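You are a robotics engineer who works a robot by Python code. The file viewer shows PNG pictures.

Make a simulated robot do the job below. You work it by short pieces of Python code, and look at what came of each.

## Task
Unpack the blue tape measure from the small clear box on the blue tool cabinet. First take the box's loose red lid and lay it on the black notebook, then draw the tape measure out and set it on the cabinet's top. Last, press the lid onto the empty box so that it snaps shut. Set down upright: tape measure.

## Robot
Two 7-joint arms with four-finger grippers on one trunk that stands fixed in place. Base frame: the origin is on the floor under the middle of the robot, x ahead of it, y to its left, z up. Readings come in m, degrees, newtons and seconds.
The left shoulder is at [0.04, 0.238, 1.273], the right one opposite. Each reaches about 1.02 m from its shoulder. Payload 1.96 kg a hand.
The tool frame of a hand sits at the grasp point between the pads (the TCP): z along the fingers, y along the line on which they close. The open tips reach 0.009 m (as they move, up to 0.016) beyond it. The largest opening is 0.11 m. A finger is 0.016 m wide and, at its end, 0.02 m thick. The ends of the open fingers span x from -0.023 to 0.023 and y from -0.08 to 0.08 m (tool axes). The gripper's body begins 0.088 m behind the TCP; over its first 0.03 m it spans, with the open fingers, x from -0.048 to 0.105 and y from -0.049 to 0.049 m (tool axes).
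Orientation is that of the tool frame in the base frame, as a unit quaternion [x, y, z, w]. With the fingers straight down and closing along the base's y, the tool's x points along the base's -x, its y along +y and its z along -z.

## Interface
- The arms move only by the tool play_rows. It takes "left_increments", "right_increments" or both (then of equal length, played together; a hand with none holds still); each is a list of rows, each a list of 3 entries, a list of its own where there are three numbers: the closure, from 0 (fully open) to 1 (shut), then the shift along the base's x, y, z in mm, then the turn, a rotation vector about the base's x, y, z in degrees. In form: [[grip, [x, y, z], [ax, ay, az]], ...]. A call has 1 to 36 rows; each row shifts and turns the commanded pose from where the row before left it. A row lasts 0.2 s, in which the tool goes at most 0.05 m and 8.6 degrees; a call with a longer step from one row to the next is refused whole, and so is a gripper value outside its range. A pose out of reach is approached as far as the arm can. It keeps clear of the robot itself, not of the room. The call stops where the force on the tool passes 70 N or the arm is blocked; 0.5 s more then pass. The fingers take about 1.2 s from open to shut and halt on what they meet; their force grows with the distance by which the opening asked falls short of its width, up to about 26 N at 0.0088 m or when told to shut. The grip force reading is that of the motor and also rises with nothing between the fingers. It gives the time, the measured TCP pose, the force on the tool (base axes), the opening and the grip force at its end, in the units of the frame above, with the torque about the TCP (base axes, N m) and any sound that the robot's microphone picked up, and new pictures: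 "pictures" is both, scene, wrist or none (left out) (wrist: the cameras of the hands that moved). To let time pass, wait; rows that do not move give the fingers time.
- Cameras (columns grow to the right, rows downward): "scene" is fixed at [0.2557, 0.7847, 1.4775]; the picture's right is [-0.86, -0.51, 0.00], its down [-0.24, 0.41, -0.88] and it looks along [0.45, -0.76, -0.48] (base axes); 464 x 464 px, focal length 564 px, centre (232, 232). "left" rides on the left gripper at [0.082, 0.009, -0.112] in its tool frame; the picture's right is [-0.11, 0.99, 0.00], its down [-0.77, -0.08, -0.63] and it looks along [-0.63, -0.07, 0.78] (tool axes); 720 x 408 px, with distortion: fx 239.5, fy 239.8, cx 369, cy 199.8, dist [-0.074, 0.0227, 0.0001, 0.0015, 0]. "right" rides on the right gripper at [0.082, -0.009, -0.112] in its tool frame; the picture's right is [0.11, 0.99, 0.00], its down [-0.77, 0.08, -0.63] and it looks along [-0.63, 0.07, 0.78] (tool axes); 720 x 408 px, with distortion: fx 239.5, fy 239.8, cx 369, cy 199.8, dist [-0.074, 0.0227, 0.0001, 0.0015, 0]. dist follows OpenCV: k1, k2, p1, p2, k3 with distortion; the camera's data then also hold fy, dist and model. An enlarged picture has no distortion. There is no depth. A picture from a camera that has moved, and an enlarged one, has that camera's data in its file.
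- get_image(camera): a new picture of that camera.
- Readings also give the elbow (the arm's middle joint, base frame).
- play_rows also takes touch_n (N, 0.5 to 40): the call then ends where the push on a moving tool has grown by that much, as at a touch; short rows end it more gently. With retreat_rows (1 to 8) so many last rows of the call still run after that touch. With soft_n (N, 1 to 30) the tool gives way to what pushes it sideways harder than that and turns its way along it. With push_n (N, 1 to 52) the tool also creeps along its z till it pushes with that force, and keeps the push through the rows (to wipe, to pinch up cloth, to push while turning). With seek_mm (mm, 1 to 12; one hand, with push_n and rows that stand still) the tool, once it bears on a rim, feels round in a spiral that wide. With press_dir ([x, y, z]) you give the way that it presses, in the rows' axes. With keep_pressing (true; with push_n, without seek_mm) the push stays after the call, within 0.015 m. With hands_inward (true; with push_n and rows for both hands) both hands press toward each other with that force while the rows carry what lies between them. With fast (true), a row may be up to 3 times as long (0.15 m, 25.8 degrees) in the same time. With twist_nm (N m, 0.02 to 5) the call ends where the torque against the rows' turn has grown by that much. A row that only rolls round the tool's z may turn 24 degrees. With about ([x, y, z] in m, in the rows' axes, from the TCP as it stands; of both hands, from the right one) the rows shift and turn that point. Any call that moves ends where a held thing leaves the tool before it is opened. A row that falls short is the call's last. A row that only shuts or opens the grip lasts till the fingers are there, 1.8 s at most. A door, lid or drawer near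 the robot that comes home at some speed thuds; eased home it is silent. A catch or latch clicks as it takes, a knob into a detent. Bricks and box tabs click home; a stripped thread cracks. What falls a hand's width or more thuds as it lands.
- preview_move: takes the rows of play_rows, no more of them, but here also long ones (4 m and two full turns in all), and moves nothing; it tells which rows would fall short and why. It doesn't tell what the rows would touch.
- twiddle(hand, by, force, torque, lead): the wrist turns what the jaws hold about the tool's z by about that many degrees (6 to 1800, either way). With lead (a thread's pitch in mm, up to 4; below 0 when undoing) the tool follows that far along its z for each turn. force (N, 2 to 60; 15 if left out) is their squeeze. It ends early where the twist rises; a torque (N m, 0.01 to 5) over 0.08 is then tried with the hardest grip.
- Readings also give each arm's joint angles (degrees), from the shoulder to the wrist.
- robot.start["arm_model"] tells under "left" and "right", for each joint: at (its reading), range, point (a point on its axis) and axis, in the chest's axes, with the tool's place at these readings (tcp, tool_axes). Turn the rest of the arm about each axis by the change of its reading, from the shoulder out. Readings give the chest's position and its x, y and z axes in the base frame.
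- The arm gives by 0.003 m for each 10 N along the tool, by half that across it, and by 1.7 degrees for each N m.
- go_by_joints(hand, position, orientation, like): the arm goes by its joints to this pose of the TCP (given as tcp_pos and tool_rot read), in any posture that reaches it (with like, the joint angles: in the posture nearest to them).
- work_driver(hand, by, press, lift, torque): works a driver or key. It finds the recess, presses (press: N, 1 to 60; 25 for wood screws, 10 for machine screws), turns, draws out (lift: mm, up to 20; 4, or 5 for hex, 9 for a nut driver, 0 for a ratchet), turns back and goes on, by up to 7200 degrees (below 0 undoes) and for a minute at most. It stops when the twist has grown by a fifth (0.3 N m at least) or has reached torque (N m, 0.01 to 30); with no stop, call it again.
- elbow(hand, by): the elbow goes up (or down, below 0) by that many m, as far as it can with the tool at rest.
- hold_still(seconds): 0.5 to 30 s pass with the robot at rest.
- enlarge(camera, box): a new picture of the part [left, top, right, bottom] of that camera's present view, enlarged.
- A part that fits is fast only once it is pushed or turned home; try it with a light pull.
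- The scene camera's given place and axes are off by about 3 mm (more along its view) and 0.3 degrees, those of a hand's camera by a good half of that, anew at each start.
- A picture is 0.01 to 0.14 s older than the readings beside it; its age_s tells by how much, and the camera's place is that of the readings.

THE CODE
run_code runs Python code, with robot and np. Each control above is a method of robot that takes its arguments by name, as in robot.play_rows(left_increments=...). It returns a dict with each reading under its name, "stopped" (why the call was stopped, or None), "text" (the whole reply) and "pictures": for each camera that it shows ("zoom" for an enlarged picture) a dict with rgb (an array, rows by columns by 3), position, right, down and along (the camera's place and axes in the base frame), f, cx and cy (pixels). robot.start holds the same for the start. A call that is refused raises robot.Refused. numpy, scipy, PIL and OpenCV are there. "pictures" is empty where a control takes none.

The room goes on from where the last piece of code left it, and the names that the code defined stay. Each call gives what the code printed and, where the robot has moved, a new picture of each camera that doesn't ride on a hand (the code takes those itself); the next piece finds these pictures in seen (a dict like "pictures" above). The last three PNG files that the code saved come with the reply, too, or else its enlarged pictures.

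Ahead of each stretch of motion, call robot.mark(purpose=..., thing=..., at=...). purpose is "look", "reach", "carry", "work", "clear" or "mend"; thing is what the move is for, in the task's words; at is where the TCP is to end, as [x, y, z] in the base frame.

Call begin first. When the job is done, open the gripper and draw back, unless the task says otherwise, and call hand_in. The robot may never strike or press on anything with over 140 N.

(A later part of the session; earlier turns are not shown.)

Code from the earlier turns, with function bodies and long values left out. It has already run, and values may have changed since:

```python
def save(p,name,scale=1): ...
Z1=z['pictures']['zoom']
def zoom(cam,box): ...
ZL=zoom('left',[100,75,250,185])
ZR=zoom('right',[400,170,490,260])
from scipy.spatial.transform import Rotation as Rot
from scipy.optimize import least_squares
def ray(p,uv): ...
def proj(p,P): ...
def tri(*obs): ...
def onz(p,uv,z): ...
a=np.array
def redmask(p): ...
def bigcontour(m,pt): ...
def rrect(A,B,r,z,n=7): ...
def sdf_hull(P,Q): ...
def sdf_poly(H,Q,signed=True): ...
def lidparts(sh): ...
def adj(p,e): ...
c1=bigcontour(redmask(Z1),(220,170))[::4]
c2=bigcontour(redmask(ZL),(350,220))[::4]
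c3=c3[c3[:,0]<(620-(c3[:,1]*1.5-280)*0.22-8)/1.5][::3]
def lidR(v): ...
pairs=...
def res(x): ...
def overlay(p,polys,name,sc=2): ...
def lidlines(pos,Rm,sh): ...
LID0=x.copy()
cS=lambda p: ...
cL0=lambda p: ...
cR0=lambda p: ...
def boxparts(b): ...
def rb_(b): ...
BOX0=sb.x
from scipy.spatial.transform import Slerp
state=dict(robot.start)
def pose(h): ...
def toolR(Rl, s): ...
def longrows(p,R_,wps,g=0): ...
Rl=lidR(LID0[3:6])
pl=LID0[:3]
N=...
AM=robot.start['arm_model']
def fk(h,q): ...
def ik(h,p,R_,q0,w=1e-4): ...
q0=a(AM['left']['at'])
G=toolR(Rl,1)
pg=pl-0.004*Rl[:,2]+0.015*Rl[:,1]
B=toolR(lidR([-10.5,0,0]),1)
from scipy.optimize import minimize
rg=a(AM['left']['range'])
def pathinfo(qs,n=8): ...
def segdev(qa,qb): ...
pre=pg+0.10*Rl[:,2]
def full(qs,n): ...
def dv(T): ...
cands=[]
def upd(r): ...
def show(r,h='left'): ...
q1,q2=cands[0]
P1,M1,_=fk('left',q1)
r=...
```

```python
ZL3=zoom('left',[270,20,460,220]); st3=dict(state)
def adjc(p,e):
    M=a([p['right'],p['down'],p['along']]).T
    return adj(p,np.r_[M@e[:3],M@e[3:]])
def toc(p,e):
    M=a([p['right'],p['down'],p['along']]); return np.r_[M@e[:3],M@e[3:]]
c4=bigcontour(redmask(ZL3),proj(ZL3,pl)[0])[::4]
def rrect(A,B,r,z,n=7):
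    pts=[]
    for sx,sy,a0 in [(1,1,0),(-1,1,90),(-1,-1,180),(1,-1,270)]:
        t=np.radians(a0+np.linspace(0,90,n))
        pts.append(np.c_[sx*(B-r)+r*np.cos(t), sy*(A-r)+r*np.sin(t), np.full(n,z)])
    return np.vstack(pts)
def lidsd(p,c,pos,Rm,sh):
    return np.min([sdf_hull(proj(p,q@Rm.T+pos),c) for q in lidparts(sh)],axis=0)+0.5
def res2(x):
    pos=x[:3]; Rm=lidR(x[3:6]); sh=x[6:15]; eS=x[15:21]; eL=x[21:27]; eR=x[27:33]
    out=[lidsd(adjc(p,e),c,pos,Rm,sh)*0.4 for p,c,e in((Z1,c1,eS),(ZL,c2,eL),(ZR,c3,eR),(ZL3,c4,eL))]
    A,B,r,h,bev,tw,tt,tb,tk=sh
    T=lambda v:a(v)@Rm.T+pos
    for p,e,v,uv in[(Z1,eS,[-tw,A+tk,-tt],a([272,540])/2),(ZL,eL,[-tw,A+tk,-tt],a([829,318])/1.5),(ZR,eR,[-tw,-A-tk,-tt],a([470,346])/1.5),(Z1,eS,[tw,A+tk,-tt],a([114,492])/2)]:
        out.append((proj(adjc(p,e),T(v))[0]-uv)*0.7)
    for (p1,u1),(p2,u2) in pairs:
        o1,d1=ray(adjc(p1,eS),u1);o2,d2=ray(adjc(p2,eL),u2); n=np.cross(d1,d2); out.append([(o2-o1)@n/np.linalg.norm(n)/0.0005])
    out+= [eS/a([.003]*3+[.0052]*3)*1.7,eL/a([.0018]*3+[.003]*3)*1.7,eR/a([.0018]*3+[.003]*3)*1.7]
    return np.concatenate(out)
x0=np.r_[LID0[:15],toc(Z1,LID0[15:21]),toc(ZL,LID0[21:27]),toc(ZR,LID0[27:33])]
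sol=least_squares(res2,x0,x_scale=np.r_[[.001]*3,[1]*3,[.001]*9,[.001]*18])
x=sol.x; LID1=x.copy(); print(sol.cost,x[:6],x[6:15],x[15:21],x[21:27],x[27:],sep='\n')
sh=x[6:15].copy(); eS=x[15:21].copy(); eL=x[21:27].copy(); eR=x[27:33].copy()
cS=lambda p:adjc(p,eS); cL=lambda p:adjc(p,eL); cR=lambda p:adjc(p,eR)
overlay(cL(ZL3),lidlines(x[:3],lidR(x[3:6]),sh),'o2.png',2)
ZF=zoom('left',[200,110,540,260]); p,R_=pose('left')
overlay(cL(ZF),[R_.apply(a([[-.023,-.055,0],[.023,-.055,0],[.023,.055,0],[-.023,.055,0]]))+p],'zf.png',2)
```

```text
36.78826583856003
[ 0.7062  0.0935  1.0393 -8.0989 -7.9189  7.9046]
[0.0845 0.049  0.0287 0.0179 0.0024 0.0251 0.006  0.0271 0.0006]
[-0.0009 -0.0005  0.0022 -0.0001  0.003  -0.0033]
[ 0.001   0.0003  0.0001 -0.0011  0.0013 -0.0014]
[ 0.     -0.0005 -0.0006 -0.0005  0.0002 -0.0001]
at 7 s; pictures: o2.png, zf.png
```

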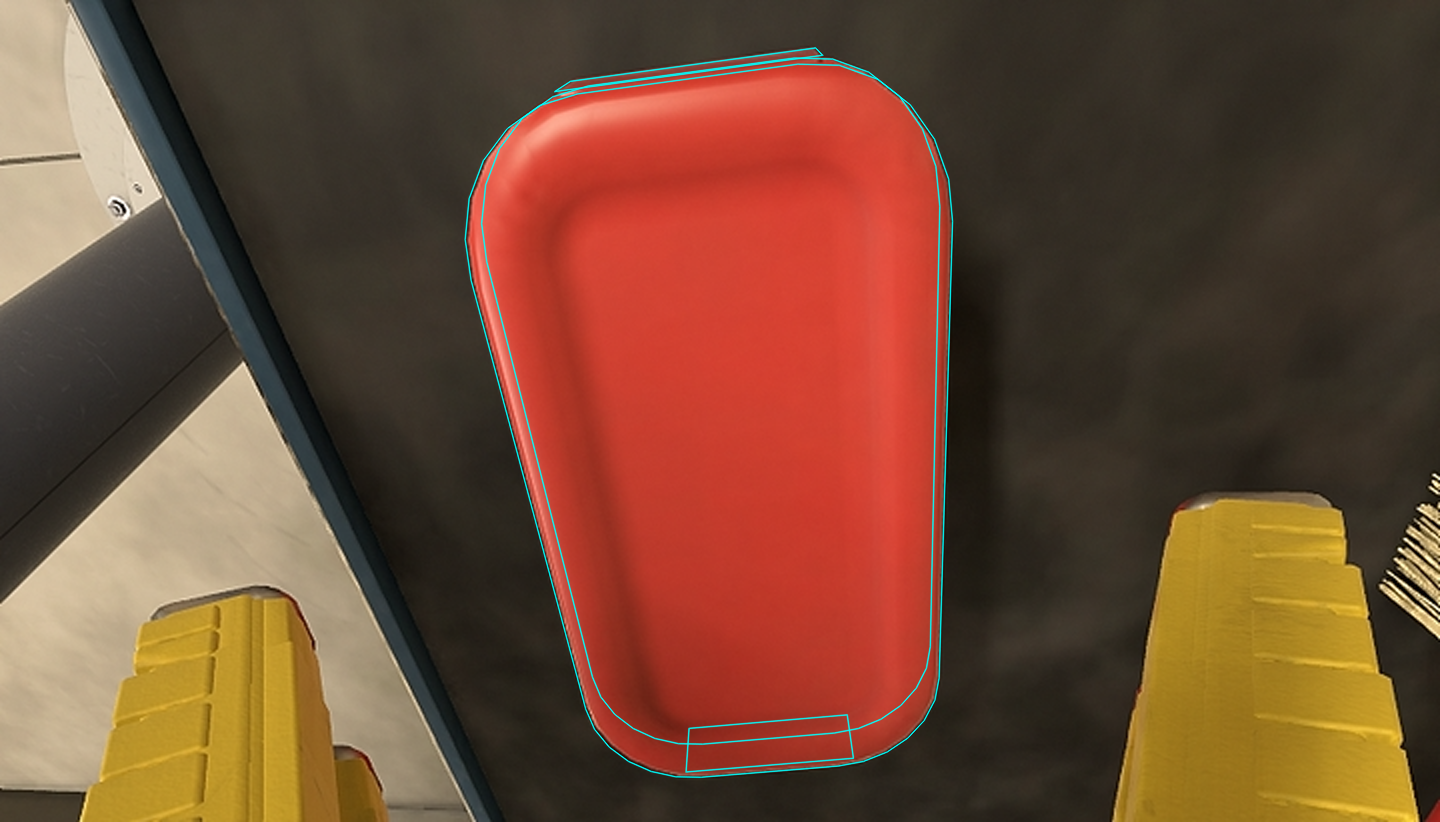

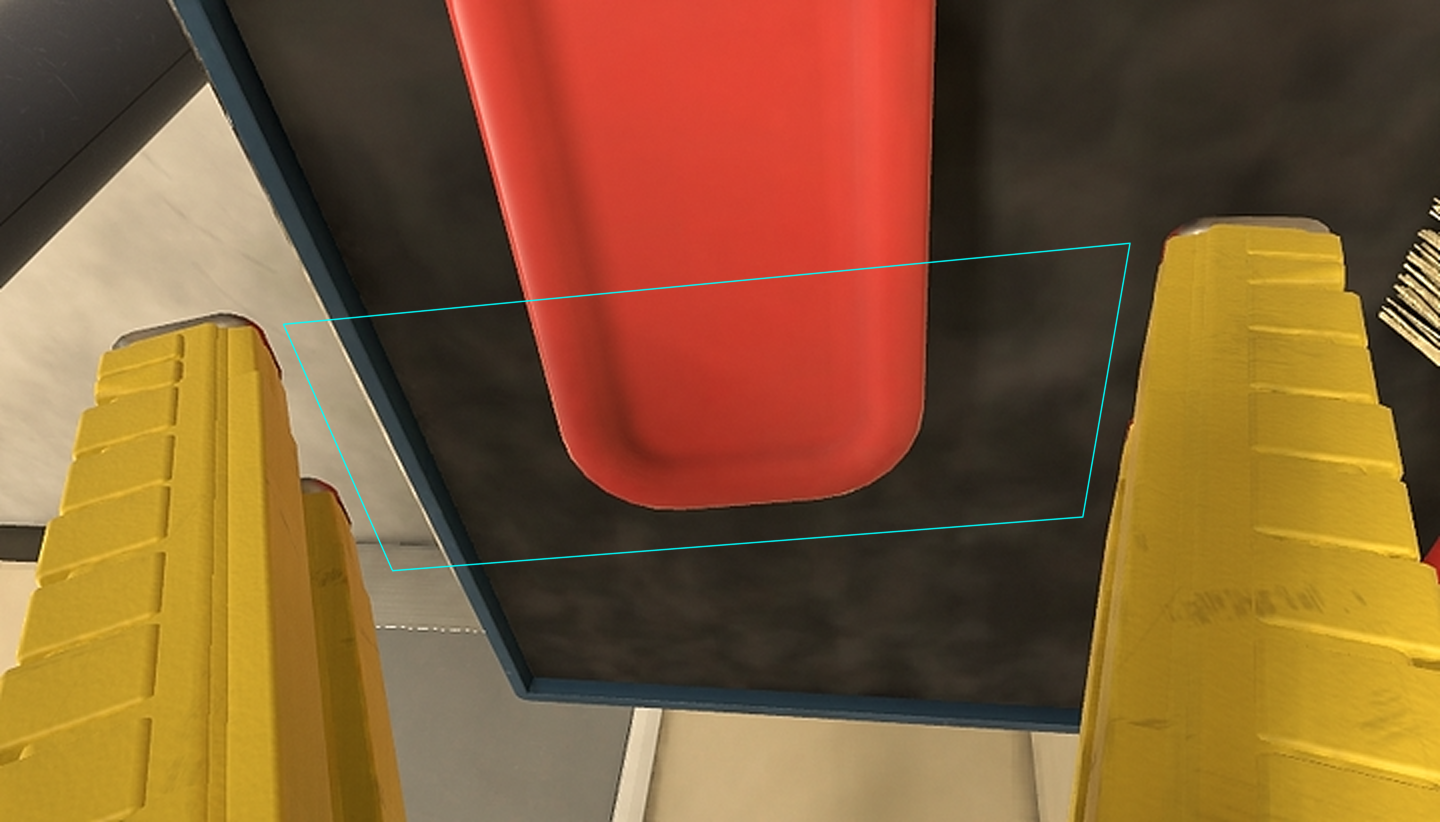

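```python
from scipy.interpolate import CubicSpline
cmd={}; grip={'left':0.,'right':0.}
cmd['left']=(pre.copy(),G); cmd['right']=pose('right')
def plan(h,wps,g=None,v=0.035,w=7.0,start=None,nmin=2,gspan=(0,1),blend=0.03):
    """smooth rows through waypoints [(pos,Rot)], corners rounded, eased at both ends"""
    p0,R0=start or pose(h)
    Ps=[a(p0,float)]+[a(q,float) for q,_ in wps]; Rs=[R0]+[Q for _,Q in wps]
    d=[max(np.linalg.norm(Ps[i+1]-Ps[i])/v,np.degrees((Rs[i+1]*Rs[i].inv()).magnitude())/w,1e-3) for i in range(len(wps))]
    s=np.r_[0,np.cumsum(d)]; tot=s[-1]; sl=Slerp(s,Rot.concatenate(Rs))
    n=max(nmin,int(np.ceil(tot+1.6)))
    wt=np.minimum(1,np.minimum(np.arange(n)+0.8,np.arange(n)[::-1]+0.6)/2.2); u=np.clip(np.cumsum(wt)/wt.sum()*tot,0,tot)
    Pa=a(Ps)
    def at(t):
        hw=min(blend/v,t,tot-t); ts=np.linspace(t-hw,t+hw,9)
        return a([np.interp(ts,s,Pa[:,k]).mean() for k in range(3)]),sl(t)
    rows=[]; pp,RR=Ps[0],R0; g0=grip[h]; g1=g0 if g is None else g
    for t in u:
        q,Q=at(t); f=np.clip((t/tot-gspan[0])/(gspan[1]-gspan[0]),0,1)
        rows.append([float(g0+(g1-g0)*f),[float(k) for k in(q-pp)*1000],[float(k) for k in(Q*RR.inv()).as_rotvec(degrees=True)]]); pp,RR=q,Q
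    return rows
def play(h,rows,quiet=False,**kw):
    r=upd(robot.play_rows(**{h+'_increments':rows},**kw)); grip[h]=rows[-1][0]
    if not quiet: show(r,h)
    return r
def still(g,n=1): return [[g,[0,0,0],[0,0,0]] for _ in range(n)]
Rl=lidR(LID1[3:6]); pl=LID1[:3]; G=toolR(Rl,1); pg=pl-0.007*Rl[:,2]+0.015*Rl[:,1]
p,R_=pose('left')
print(robot.preview_move(left_increments=longrows(p,R_,[(pg,G),(pg+[0,0,.05],G),([.817,.286,1.04],N),([.817,.286,.991],N),([.820,.286,.991],N),([.817,.285,1.06],N),([.699,.098,1.06],B),([.699,.098,1.015],B)]))['text'])
r=play('left',plan('left',[(pg,G)],v=0.025)); print(pg)
L2=robot.get_image(camera='left')['pictures']['left']; save(L2,'l.png',1.5)
save(zoom('scene',[140,150,300,310]),'z.png',2)
```

```text
every row is in reach
stopped: None
time: 8.0
left_tcp_pos: [0.7071, 0.1054, 1.0313]
left_tool_rot: [0.754, 0.649, -0.095, -0.008]
left_force: [0.1, 0.3, -0.3]
left_ft_torque: [-0.01, 0.02, 0.03]
left_gripper_width: 0.1101
left_finger_force: 0.1
left_joint angles: [81.6, 17.5, -75.0, 62.2, -134.7, 122.8, 83.3]
left_elbow: [0.466, 0.3392, 1.2173]
left joints allow a turn about the tool's z of: [260.0, -100.0]
[0.7073 0.1074 1.0304]
at 8 s; pictures: scene, l.png, z.png
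```

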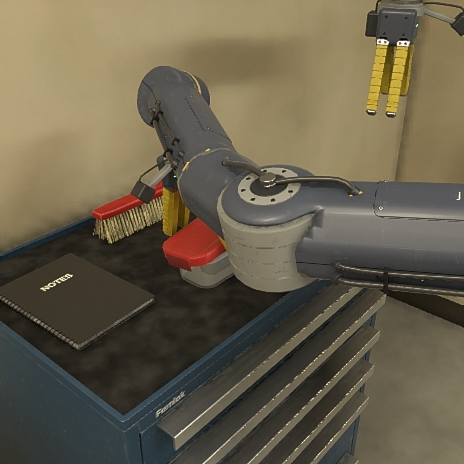

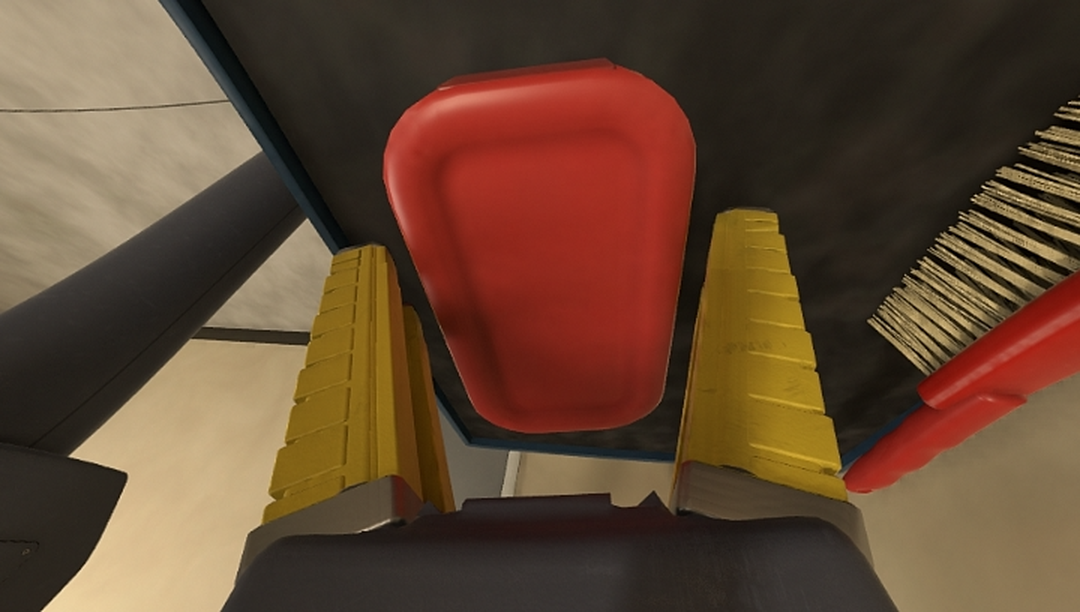

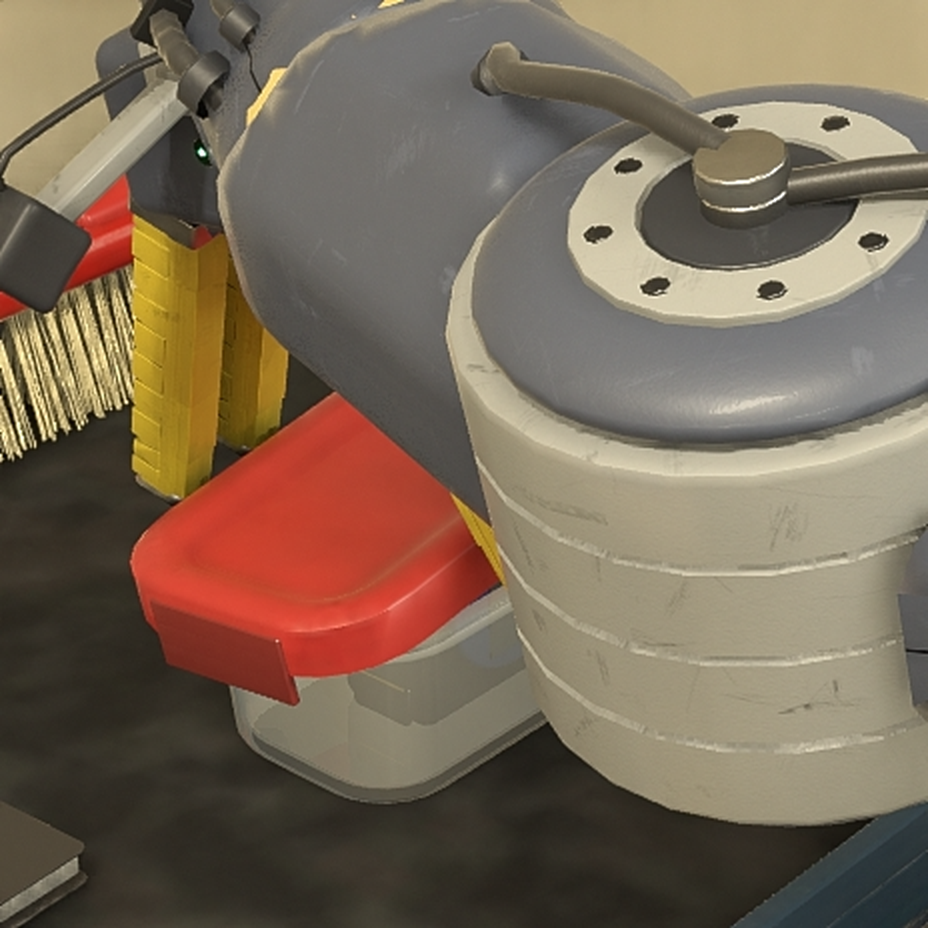

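```python
ZL4=zoom('left',[230,25,490,300]); st4=dict(state)
r=play('left',still(0.23,1)+still(0.23,1))
ZL5=zoom('left',[230,25,490,300]); save(ZL5,'l.png',1.5)
save(zoom('scene',[140,150,300,310]),'z.png',2)
```

```text
stopped: None
time: 9.2
left_tcp_pos: [0.7072, 0.1053, 1.0312]
left_tool_rot: [0.754, 0.649, -0.095, -0.008]
left_force: [0.2, 0.1, -0.1]
left_mean force: [-0.11, 0.31, -0.15]
left_ft_torque: [0.04, -0.02, 0.0]
left_gripper_width: 0.0981
left_finger_force: 23.8
left_joint angles: [81.6, 17.5, -74.9, 62.2, -134.7, 122.8, 83.3]
left_elbow: [0.466, 0.3392, 1.2173]
left joints allow a turn about the tool's z of: [260.0, -100.0]
at 9 s; pictures: scene, l.png, z.png
```

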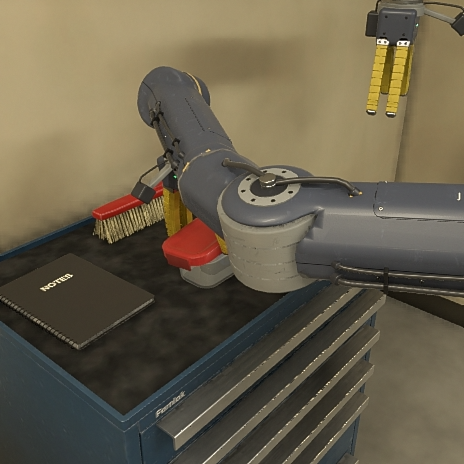

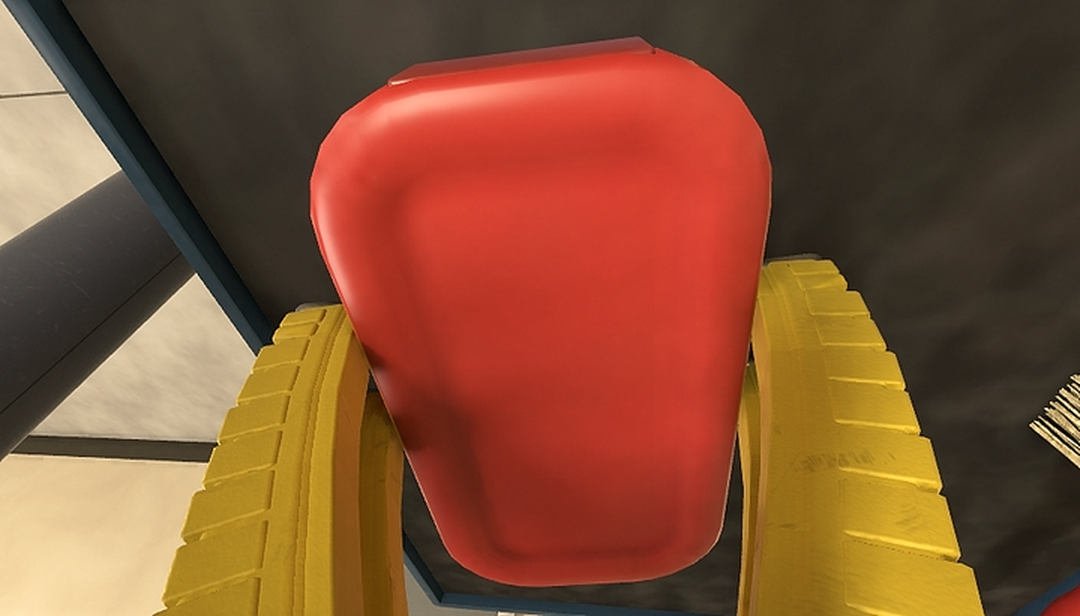

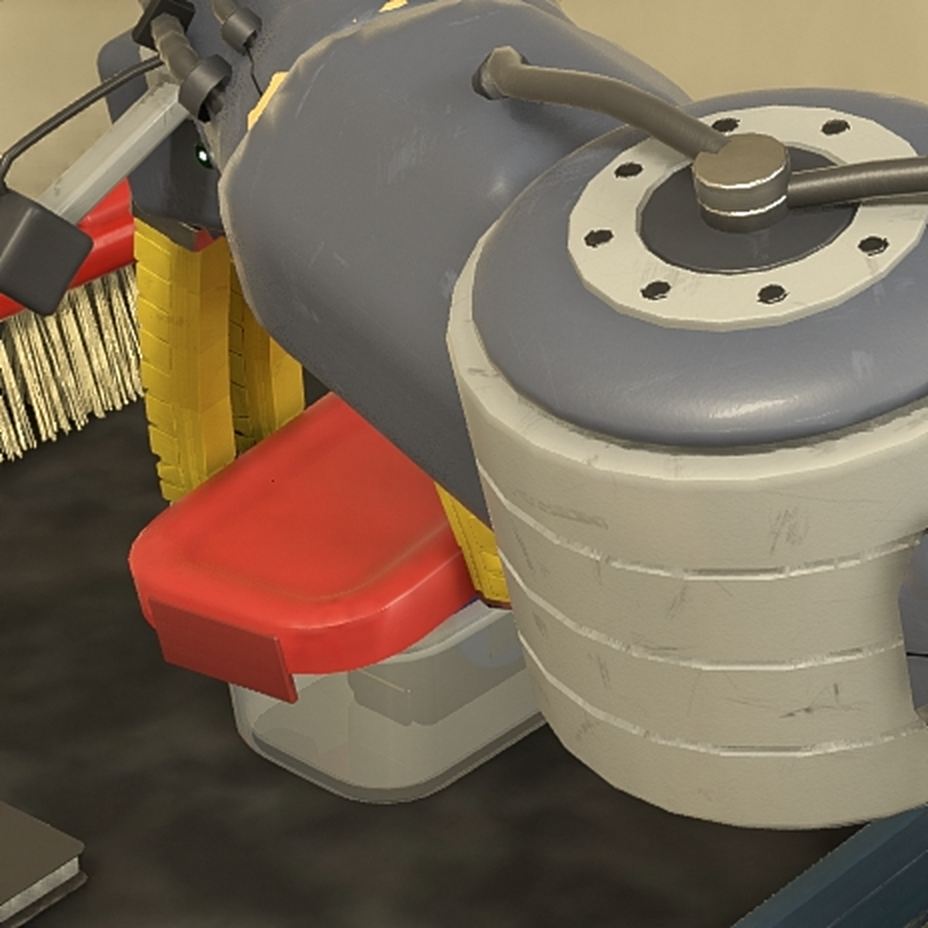

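```python
def fitlid(views,pos0,ang0,prior=None):
    def f(v):
        o=[lidsd(p,c,v[:3],lidR(v[3:]),sh)*0.4 for p,c in views]
        if prior: o.append(prior(v))
        return np.concatenate(o)
    s=least_squares(f,np.r_[pos0,ang0],x_scale=[.001]*3+[1]*3,loss='soft_l1'); return s.x,s.cost
def inhand(v,h='left'):
    p,R_=pose(h); return R_.inv().apply(v[:3]-p), (R_.inv()*toolR(lidR(v[3:]),1))
c5=bigcontour(redmask(ZL5),proj(ZL5,pl)[0])[::4]
v,cst=fitlid([(cL(ZL5),c5)],pl,LID1[3:6]); off,dR=inhand(v); print(v,cst,off,dR.as_rotvec(degrees=True))
pn=a([.819,.2858,.991])
robot.mark(purpose='carry',thing='red lid',at=pn.tolist())
p,R_=pose('left')
rows=plan('left',[(p+0.05*Rl[:,2],G),(a([.812,.283,1.06]),N),(a([.819,.2858,1.008]),N)],v=0.035,w=7.5,blend=0.02)
print(len(rows))
r=play('left',rows)
ZL6=zoom('left',[230,25,490,300]); L3=robot.get_image(camera='left')['pictures']['left']; save(L3,'l.png',1.5)
Z6=zoom('scene',[0,190,170,360]); save(Z6,'z.png',2)
```

```text
[ 0.7057  0.0942  1.0383 -8.6648 -7.7504  8.8596] 579.8696550335944 [-0.012  -0.0007 -0.0055] [ 1.0842 -0.0135  0.6337]
17
stopped: None
time: 13.1
left_tcp_pos: [0.8191, 0.2874, 1.0063]
left_tool_rot: [0.067, 0.998, 0.002, 0.001]
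left_force: [-0.2, -0.9, -1.0]
left_ft_torque: [0.02, 0.03, 0.0]
left_gripper_width: 0.0981
left_finger_force: 23.5
left_joint angles: [83.6, 14.3, -71.8, 25.9, -144.3, 111.8, 146.3]
left_elbow: [0.4768, 0.3161, 1.237]
left joints allow a turn about the tool's z of: [320.0, -30.0]
at 13 s; pictures: scene, l.png, z.png
```

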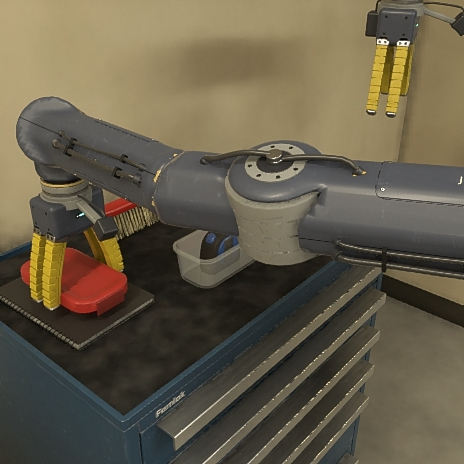

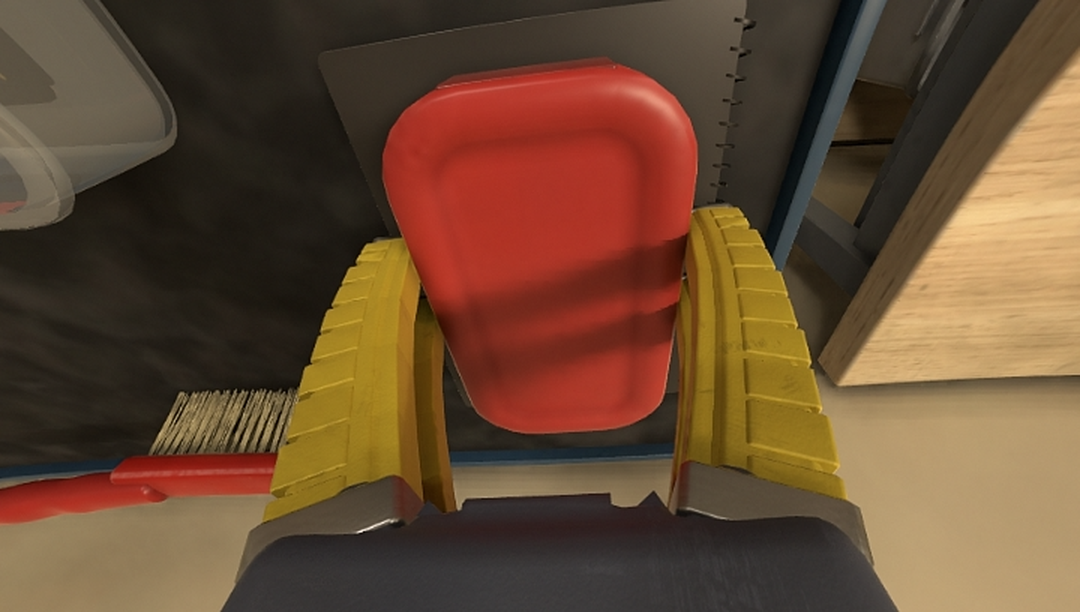

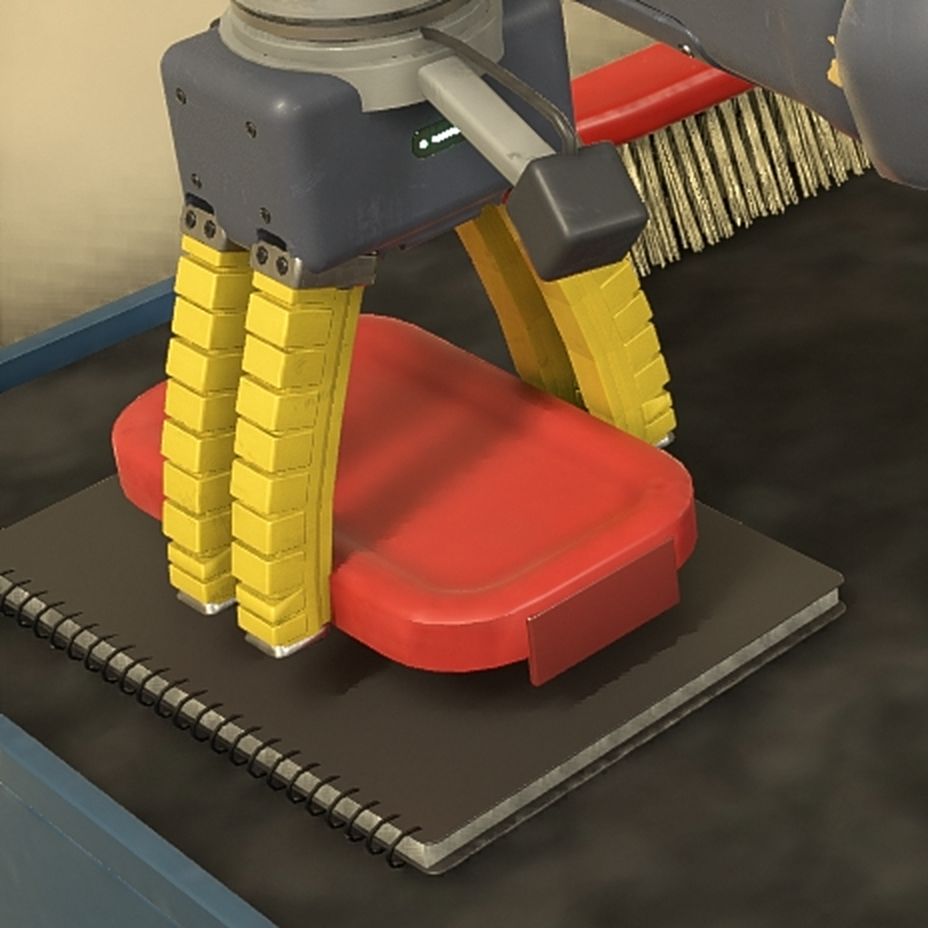

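```python
g=grip['left']
rows=[[g,[0.5,-0.5,-5],[0,0,0]],[g,[0.5,-0.5,-4],[0,0,0]],[g,[0,0,-3],[0,0,0]]]+[[g,[0,0,-1.5],[0,0,0]] for _ in range(9)]
r=play('left',rows,touch_n=3)
ZL7=zoom('left',[230,25,490,300])
Z7=zoom('scene',[0,190,170,360]); save(Z7,'z.png',2)
```

```text
stopped: stopped in row 7 (left hand): the force on the tool changed by as much as was asked; the commanded pose now lies on the row's line, as far along as the tool got
time: 14.9
left_tcp_pos: [0.8194, 0.2864, 0.993]
left_tool_rot: [0.067, 0.998, 0.002, 0.001]
left_force: [0.4, -1.4, 1.0]
left_ft_torque: [-0.03, -0.02, 0.0]
left_gripper_width: 0.0981
left_finger_force: 23.0
left_joint angles: [82.8, 13.6, -71.4, 24.5, -144.0, 110.2, 146.4]
left_elbow: [0.4765, 0.3119, 1.228]
left joints allow a turn about the tool's z of: [320.0, -30.0]
stopped in row 7 (left hand): the force on the tool changed by as much as was asked; the commanded pose now lies on the row's line, as far along as the tool got
at 15 s; pictures: scene, z.png
```

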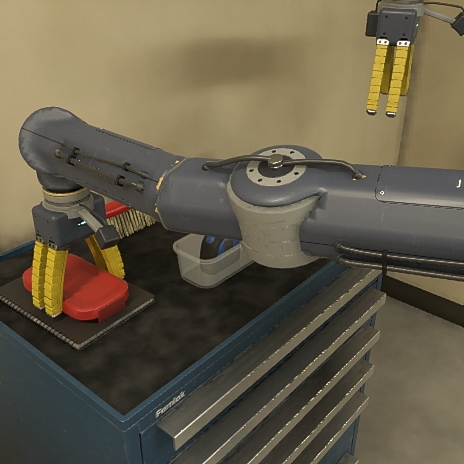

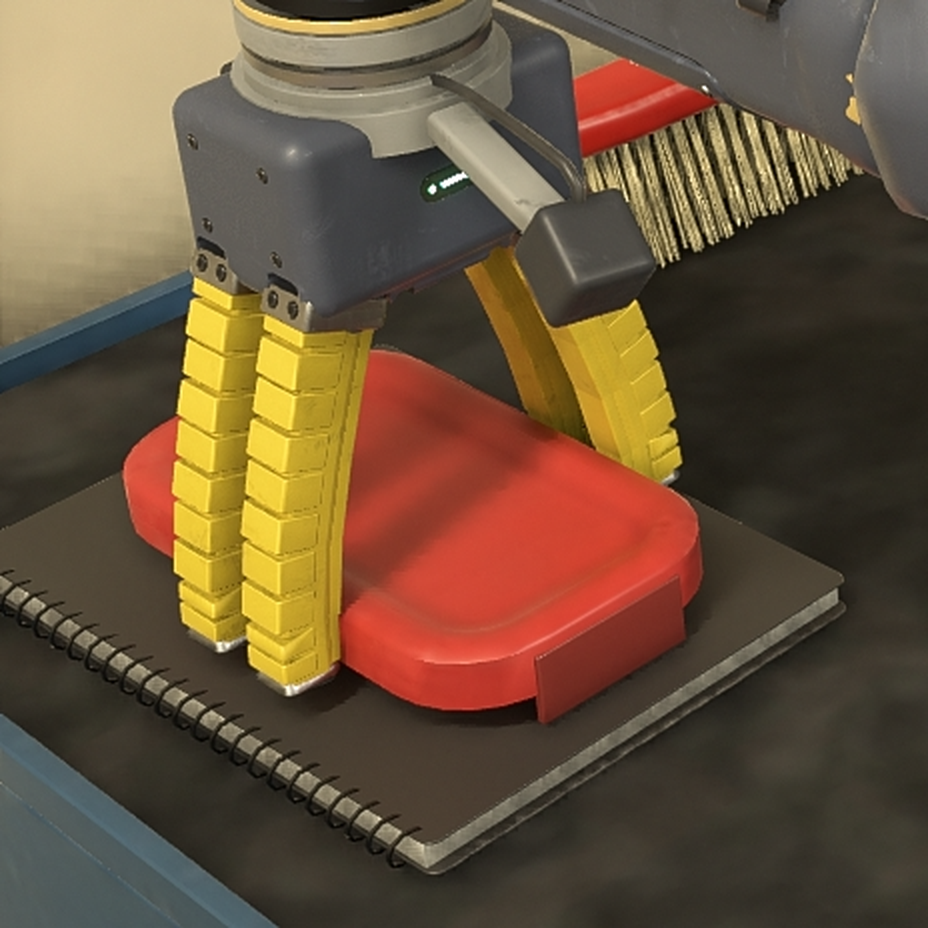

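```python
PN,RN=pose('left')
robot.mark(purpose='clear',thing='red lid',at=[.815,.286,1.05])
r=play('left',still(0.0,1))
ZL8=zoom('left',[230,25,490,300]); st8=dict(state)
Z8=zoom('scene',[165,205,265,305]); save(Z8,'z.png',2)
ZR8=zoom('right',[400,170,490,260]); save(ZR8,'zr.png',1.5)
ZL9=zoom('left',[0,0,200,170]); save(ZL9,'zl.png',1.5)
```

```text
stopped: None
time: 16.1
left_tcp_pos: [0.8193, 0.2865, 0.9929]
left_tool_rot: [0.067, 0.998, 0.002, 0.001]
left_force: [0.6, -1.5, -0.3]
left_mean force: [0.15, -0.07, 0.17]
left_ft_torque: [0.0, 0.0, 0.02]
left_gripper_width: 0.1099
left_finger_force: 0.2
left_joint angles: [82.8, 13.6, -71.4, 24.5, -144.0, 110.2, 146.4]
left_elbow: [0.4765, 0.3119, 1.228]
left joints allow a turn about the tool's z of: [320.0, -30.0]
at 16 s; pictures: scene, z.png, zr.png, zl.png
```

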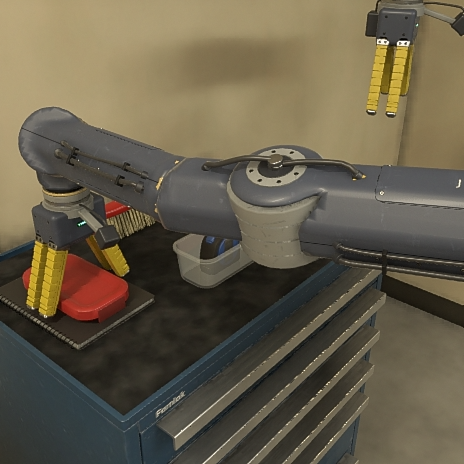

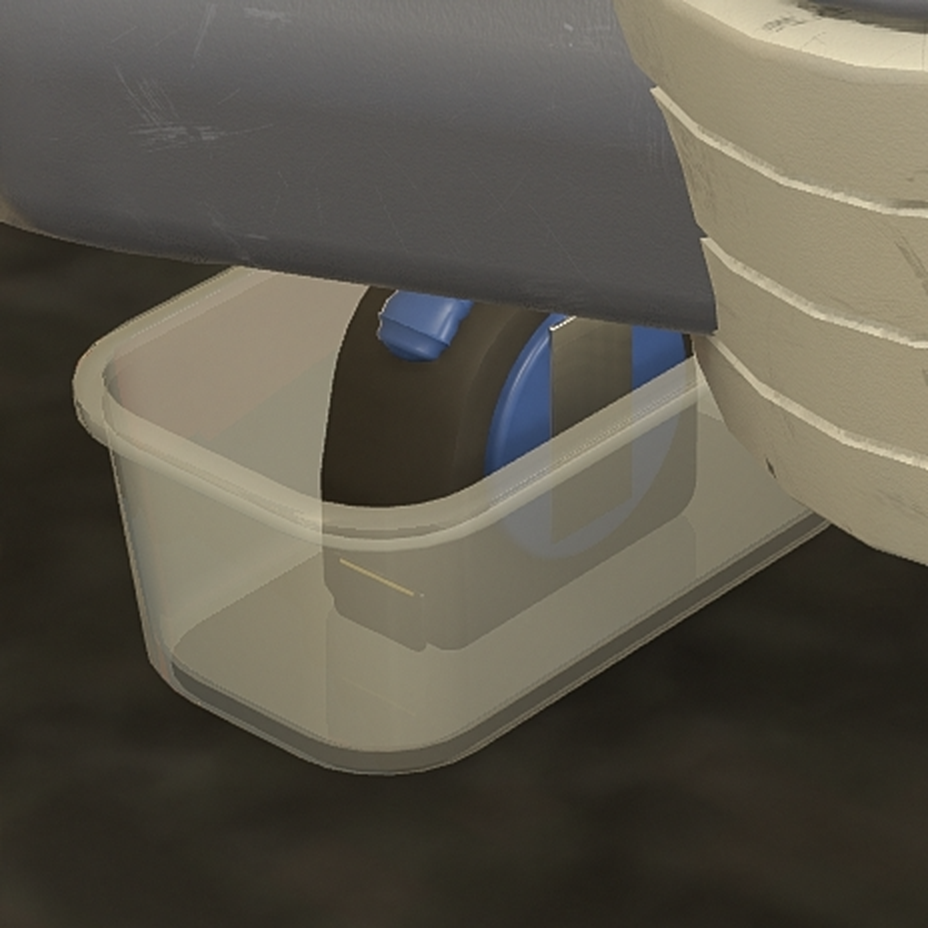

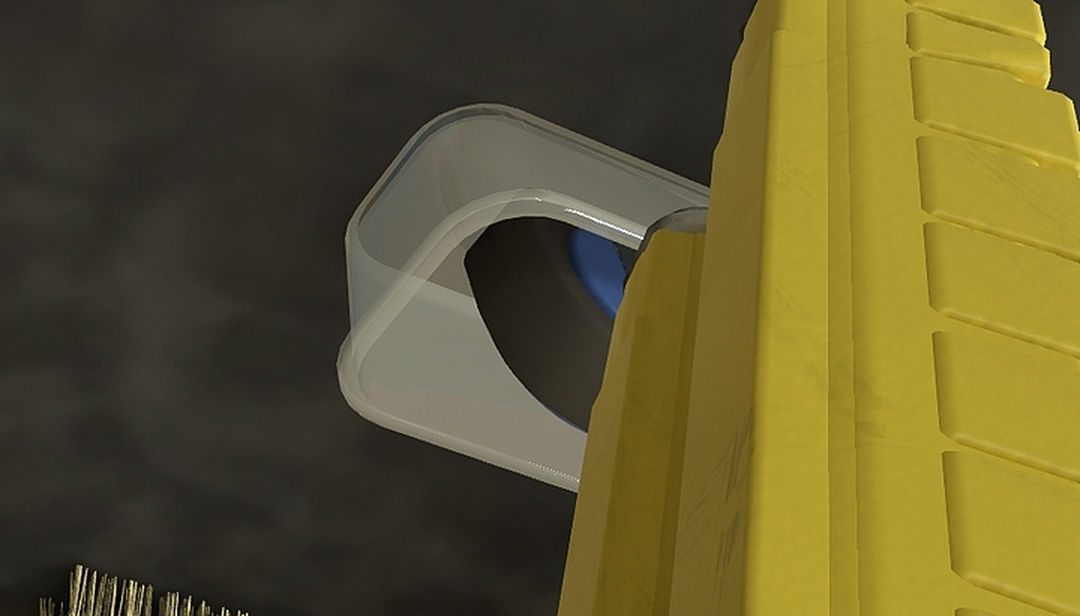

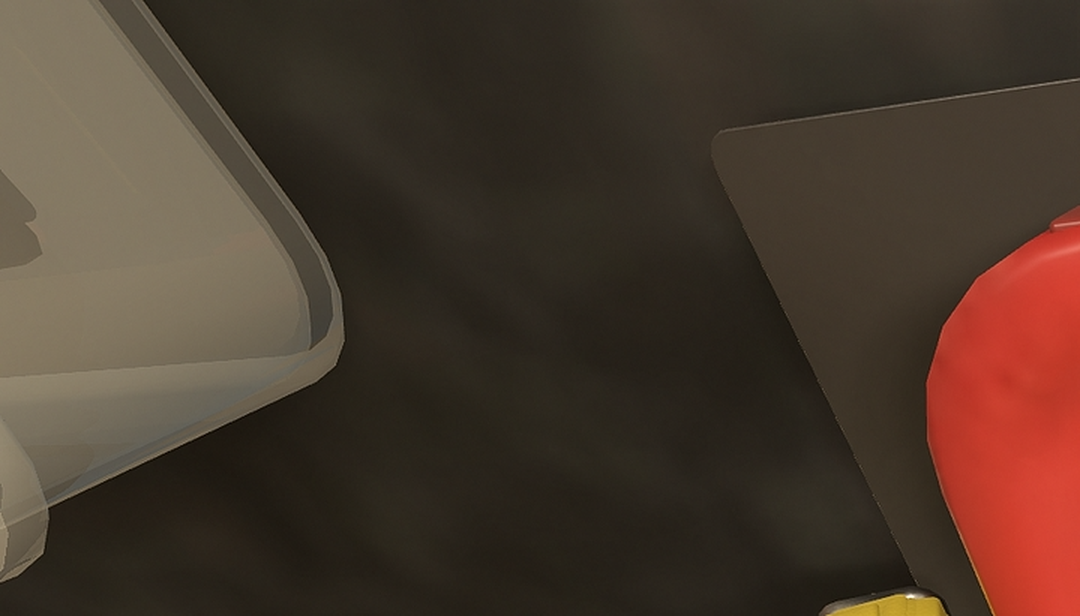

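```python
Rb=lidR([BOX0[2],0,0]); cb=a([BOX0[0],BOX0[1],0])
for nm,u in[('near front corner',[462,650]),('hook near',[424,652]),('hook far',[337,612]),('near back',[688,513])]:
    P=onz(cS(Z8),a(u)/2,0.9645); print(nm,P,(P-cb)@Rb)
TR=toolR(lidR([-10.5+90,0,0]),1)
p,R_=pose('right')
for place in([.66,-.06,1.0],):
    print(robot.preview_move(right_increments=longrows(p,R_,[([.69,.075,1.12],TR),([.697,.085,1.0],TR),([.697,.085,1.10],TR),([.66,-.06,1.10],TR),(place,TR),([.6,-.12,1.15],TR)]))['text'])
print(ik('right',a([.697,.085,1.0]),TR,a(AM['right']['at'])),ik('right',a([.697,.085,1.1]),TR,a(AM['right']['at'])))
```

```text
near front corner [0.6861 0.1146 0.9645] [-0.0152  0.0295  0.9645]
hook near [0.6916 0.1187 0.9645] [-0.0106  0.0345  0.9645]
hook far [0.7123 0.1156 0.9645] [0.0103 0.0352 0.9645]
near back [0.675  0.0525 0.9645] [-0.0148 -0.0336  0.9645]
every row is in reach
(array([  90.,   -3.,  -99.,   53., -115.,   99., -144.]), np.float64(0.0), np.float64(0.0), array([ 0.48, -0.18,  1.27])) (array([  98.,   -3.,  -99.,   53., -112.,  107., -148.]), np.float64(0.0), np.float64(0.0), array([ 0.48, -0.18,  1.33]))
at 16 s; pictures: scene
```

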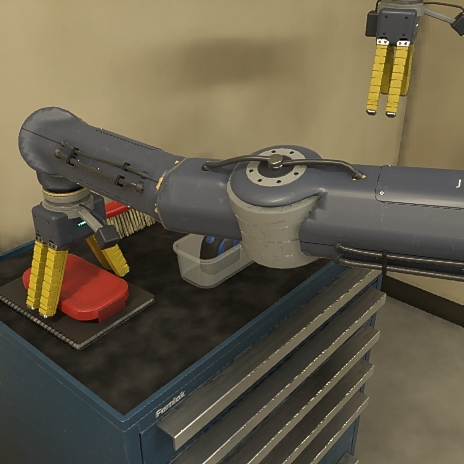

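```python
pt_=a([.696,.0835,1.0])
robot.mark(purpose='reach',thing='tape measure',at=pt_.tolist())
rr=plan('right',[(a([.685,.07,1.125]),TR),(a([.696,.0835,1.075]),TR)],g=0.21,v=0.04)
pL,RL=pose('left')
lr=plan('left',[(pL+[0,0,.05],RL)],v=0.015); lr+=still(0.,len(rr)-len(lr))
r=upd(robot.play_rows(left_increments=lr,right_increments=rr)); grip['right']=0.21; show(r,None)
R1=robot.get_image(camera='right')['pictures']['right']
ZR9=zoom('right',[220,60,500,240]); save(ZR9,'zr.png',2); st9=dict(state)
Z9=zoom('scene',[165,200,275,310]); save(Z9,'z.png',2)
L9=robot.get_image(camera='left')['pictures']['left']; save(L9,'l.png',1.5); ZL10=zoom('left',[230,15,490,270])
```

```text
stopped: None
time: 18.7
left_tcp_pos: [0.8172, 0.2864, 1.0429]
left_tool_rot: [0.067, 0.998, 0.002, 0.001]
left_force: [-1.0, -0.1, -0.1]
left_ft_torque: [0.02, -0.02, 0.02]
left_gripper_width: 0.1099
left_finger_force: 0.1
left_joint angles: [86.5, 14.9, -73.5, 27.3, -143.9, 115.3, 145.4]
left_elbow: [0.4765, 0.3229, 1.2544]
right_tcp_pos: [0.6976, 0.0822, 1.0747]
right_tool_rot: [0.091, 0.996, -0.002, -0.001]
right_force: [-0.1, -0.8, 0.3]
right_ft_torque: [0.01, 0.05, -0.01]
right_gripper_width: 0.0878
right_finger_force: 1.2
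right_joint angles: [96.7, -3.0, -99.1, 53.6, -112.0, 104.9, -146.8]
right_elbow: [0.4773, -0.1856, 1.3175]
left joints allow a turn about the tool's z of: [320.0, -30.0]
right joints allow a turn about the tool's z of: [330.0, -20.0]
at 19 s; pictures: scene, zr.png, z.png, l.png
```

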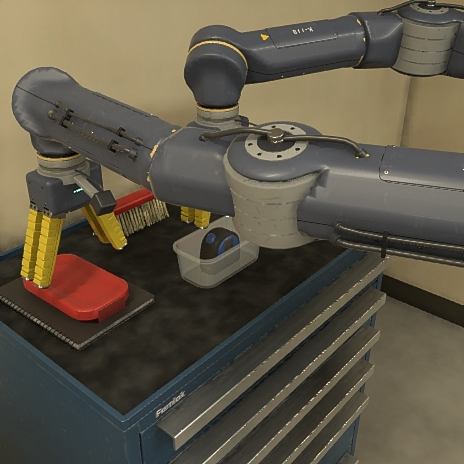

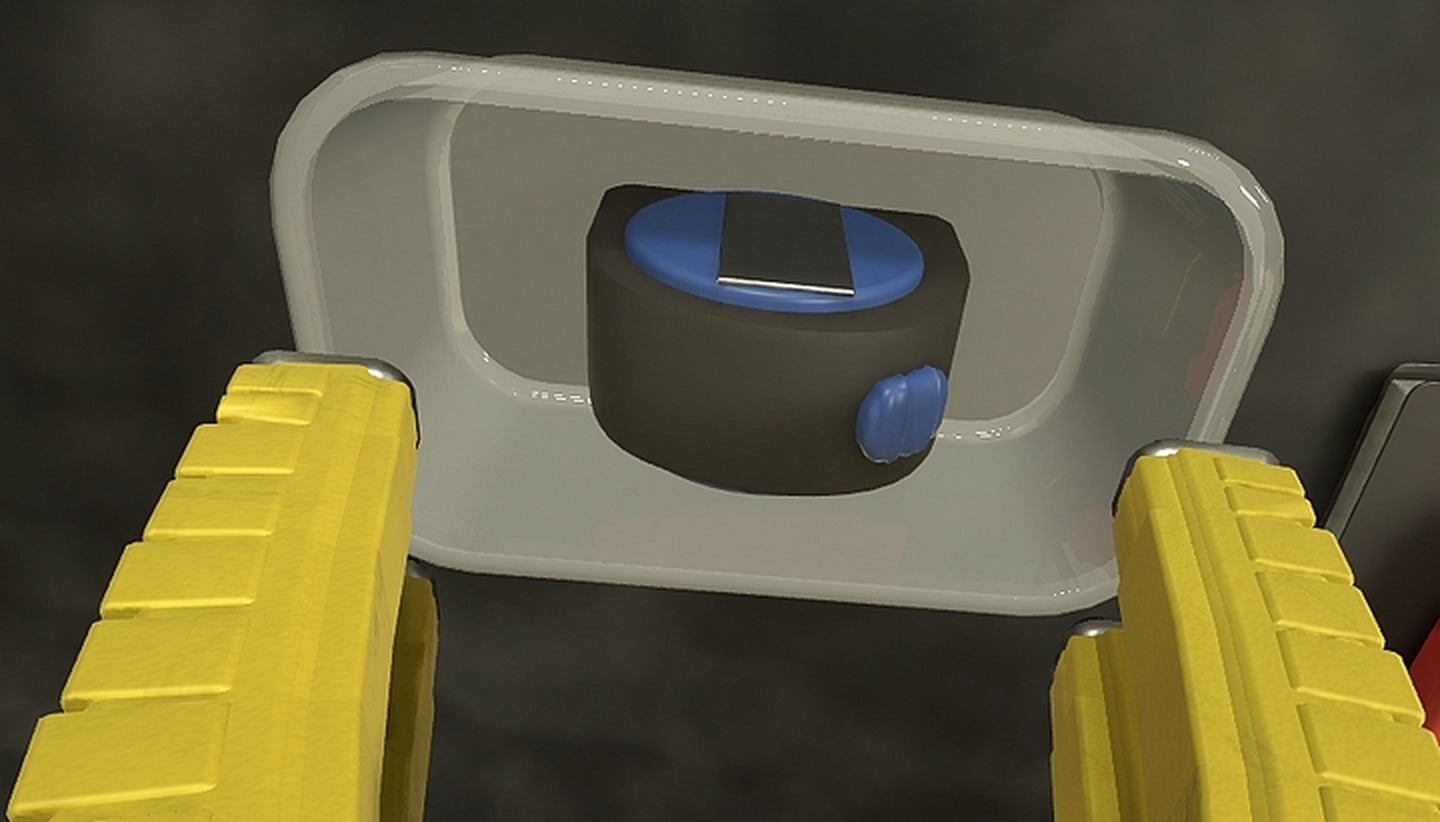

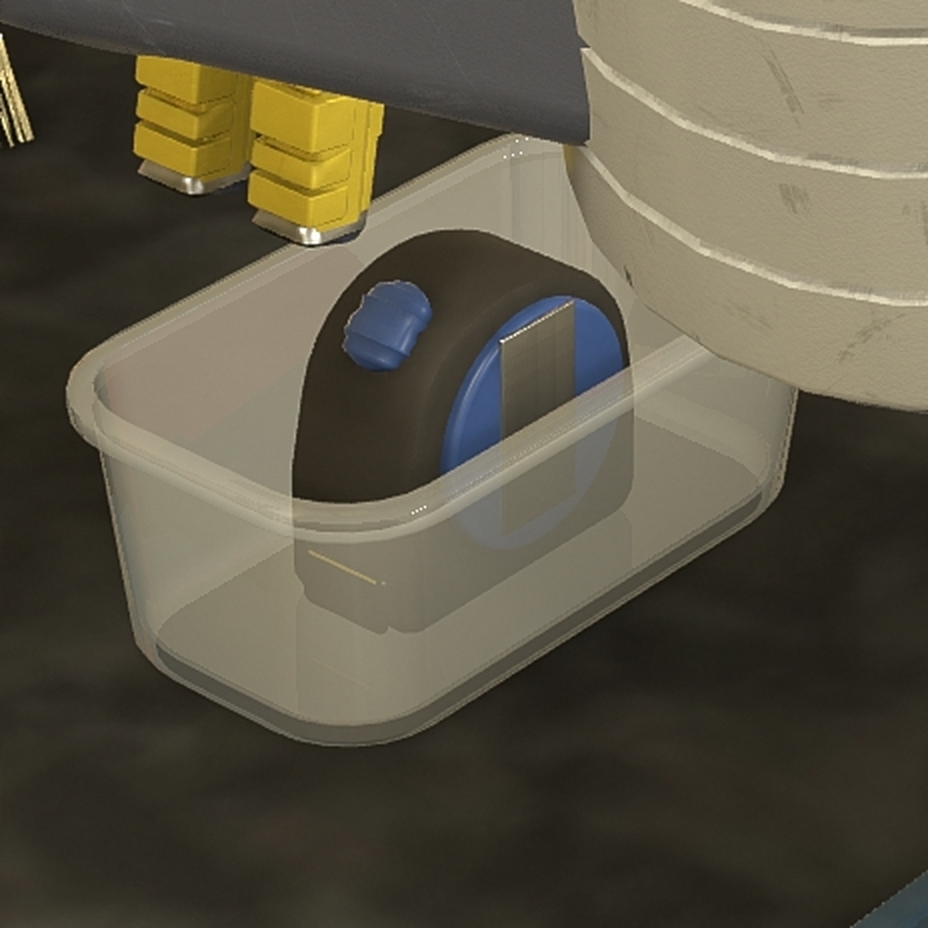

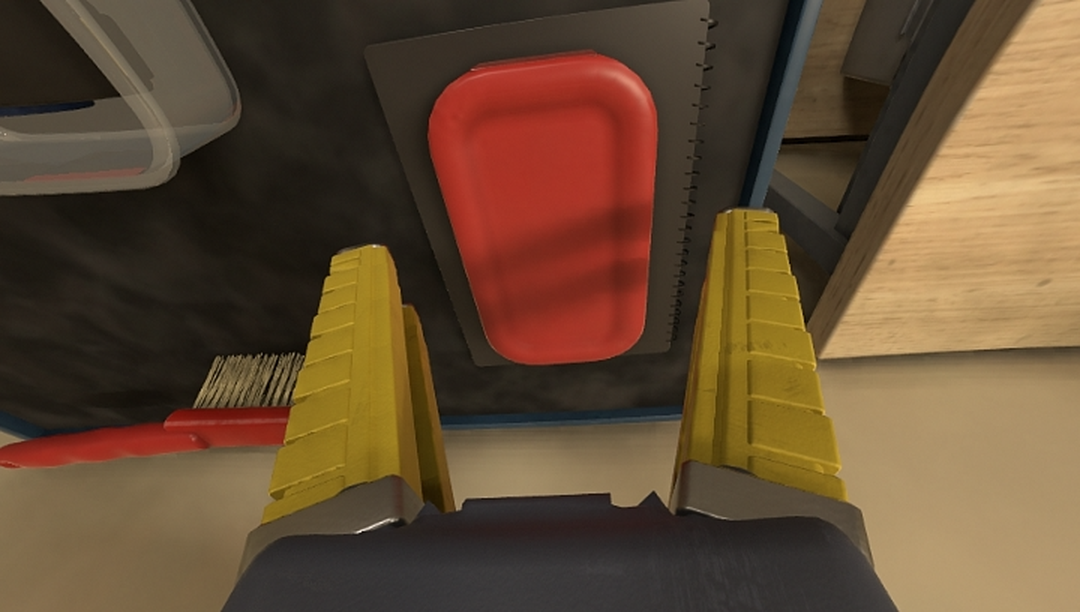

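```python
print('clip +y',tri((cS(Z9),a([501,342])/2),(cR(ZR9),a([853,292])/2)))
print('clip -y',tri((cS(Z9),a([573,302])/2),(cR(ZR9),a([719,280])/2)))
print('button',tri((cS(Z9),a([384,316])/2),(cR(ZR9),a([905,415])/2)))
def tapepts(t):
    cx,cy,yaw,Lh,Th,zt=t; z0=0.9645; out=[]
    for xx,ins in[(-Th,.003),(-Th+.003,0),(Th-.003,0),(Th,.003)]:
        an=np.linspace(0,np.pi,17); Rr=Lh-ins
        yz=np.r_[np.c_[Rr*np.cos(an),zt-Lh+Rr*np.sin(an)],[[-Rr,z0+.006],[-Rr+.005,z0+ins],[Rr-.005,z0+ins],[Rr,z0+.006]]]
        out.append(np.c_[np.full(len(yz),xx),yz]@lidR([yaw,0,0]).T+[cx,cy,0])
    return out
obs=[(cS(Z9),a([[293,480],[303,385],[325,320],[370,264],[420,235],[465,229],[510,242],[585,273],[615,305],[631,370],[633,470],[294,560],[500,593],[580,545]])/2),
(cR(ZR9),a([[587,245],[588,330],[592,400],[612,440],[660,469],[730,489],[810,496],[880,486],[918,463],[955,345],[969,280],[640,184],[900,211]])/2)]
st_=least_squares(lambda t:np.concatenate([sdf_hull(proj(p,np.vstack(tapepts(t))),c) for p,c in obs]),[.696,.083,-10.5,.034,.017,1.033],x_scale=[.001,.001,1,.001,.001,.001]); print(st_.cost,st_.x); TAPE=st_.x
overlay(cR(ZR9),tapepts(TAPE)[1:3]+boxparts(BOX0),'o1.png'); overlay(cS(Z9),tapepts(TAPE)[1:3]+boxparts(BOX0),'o2.png')
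```

```text
clip +y (array([0.6768, 0.0976, 1.0249]), [0.6, 0.6])
clip -y (array([0.6731, 0.0767, 1.025 ]), [0.4, 0.4])
button (array([0.6978, 0.1057, 1.028 ]), [1.2, 1.2])
39.23892778244668 [  0.694    0.0837 -10.757    0.0346   0.0171   1.0316]
at 19 s; pictures: o1.png, o2.png
```

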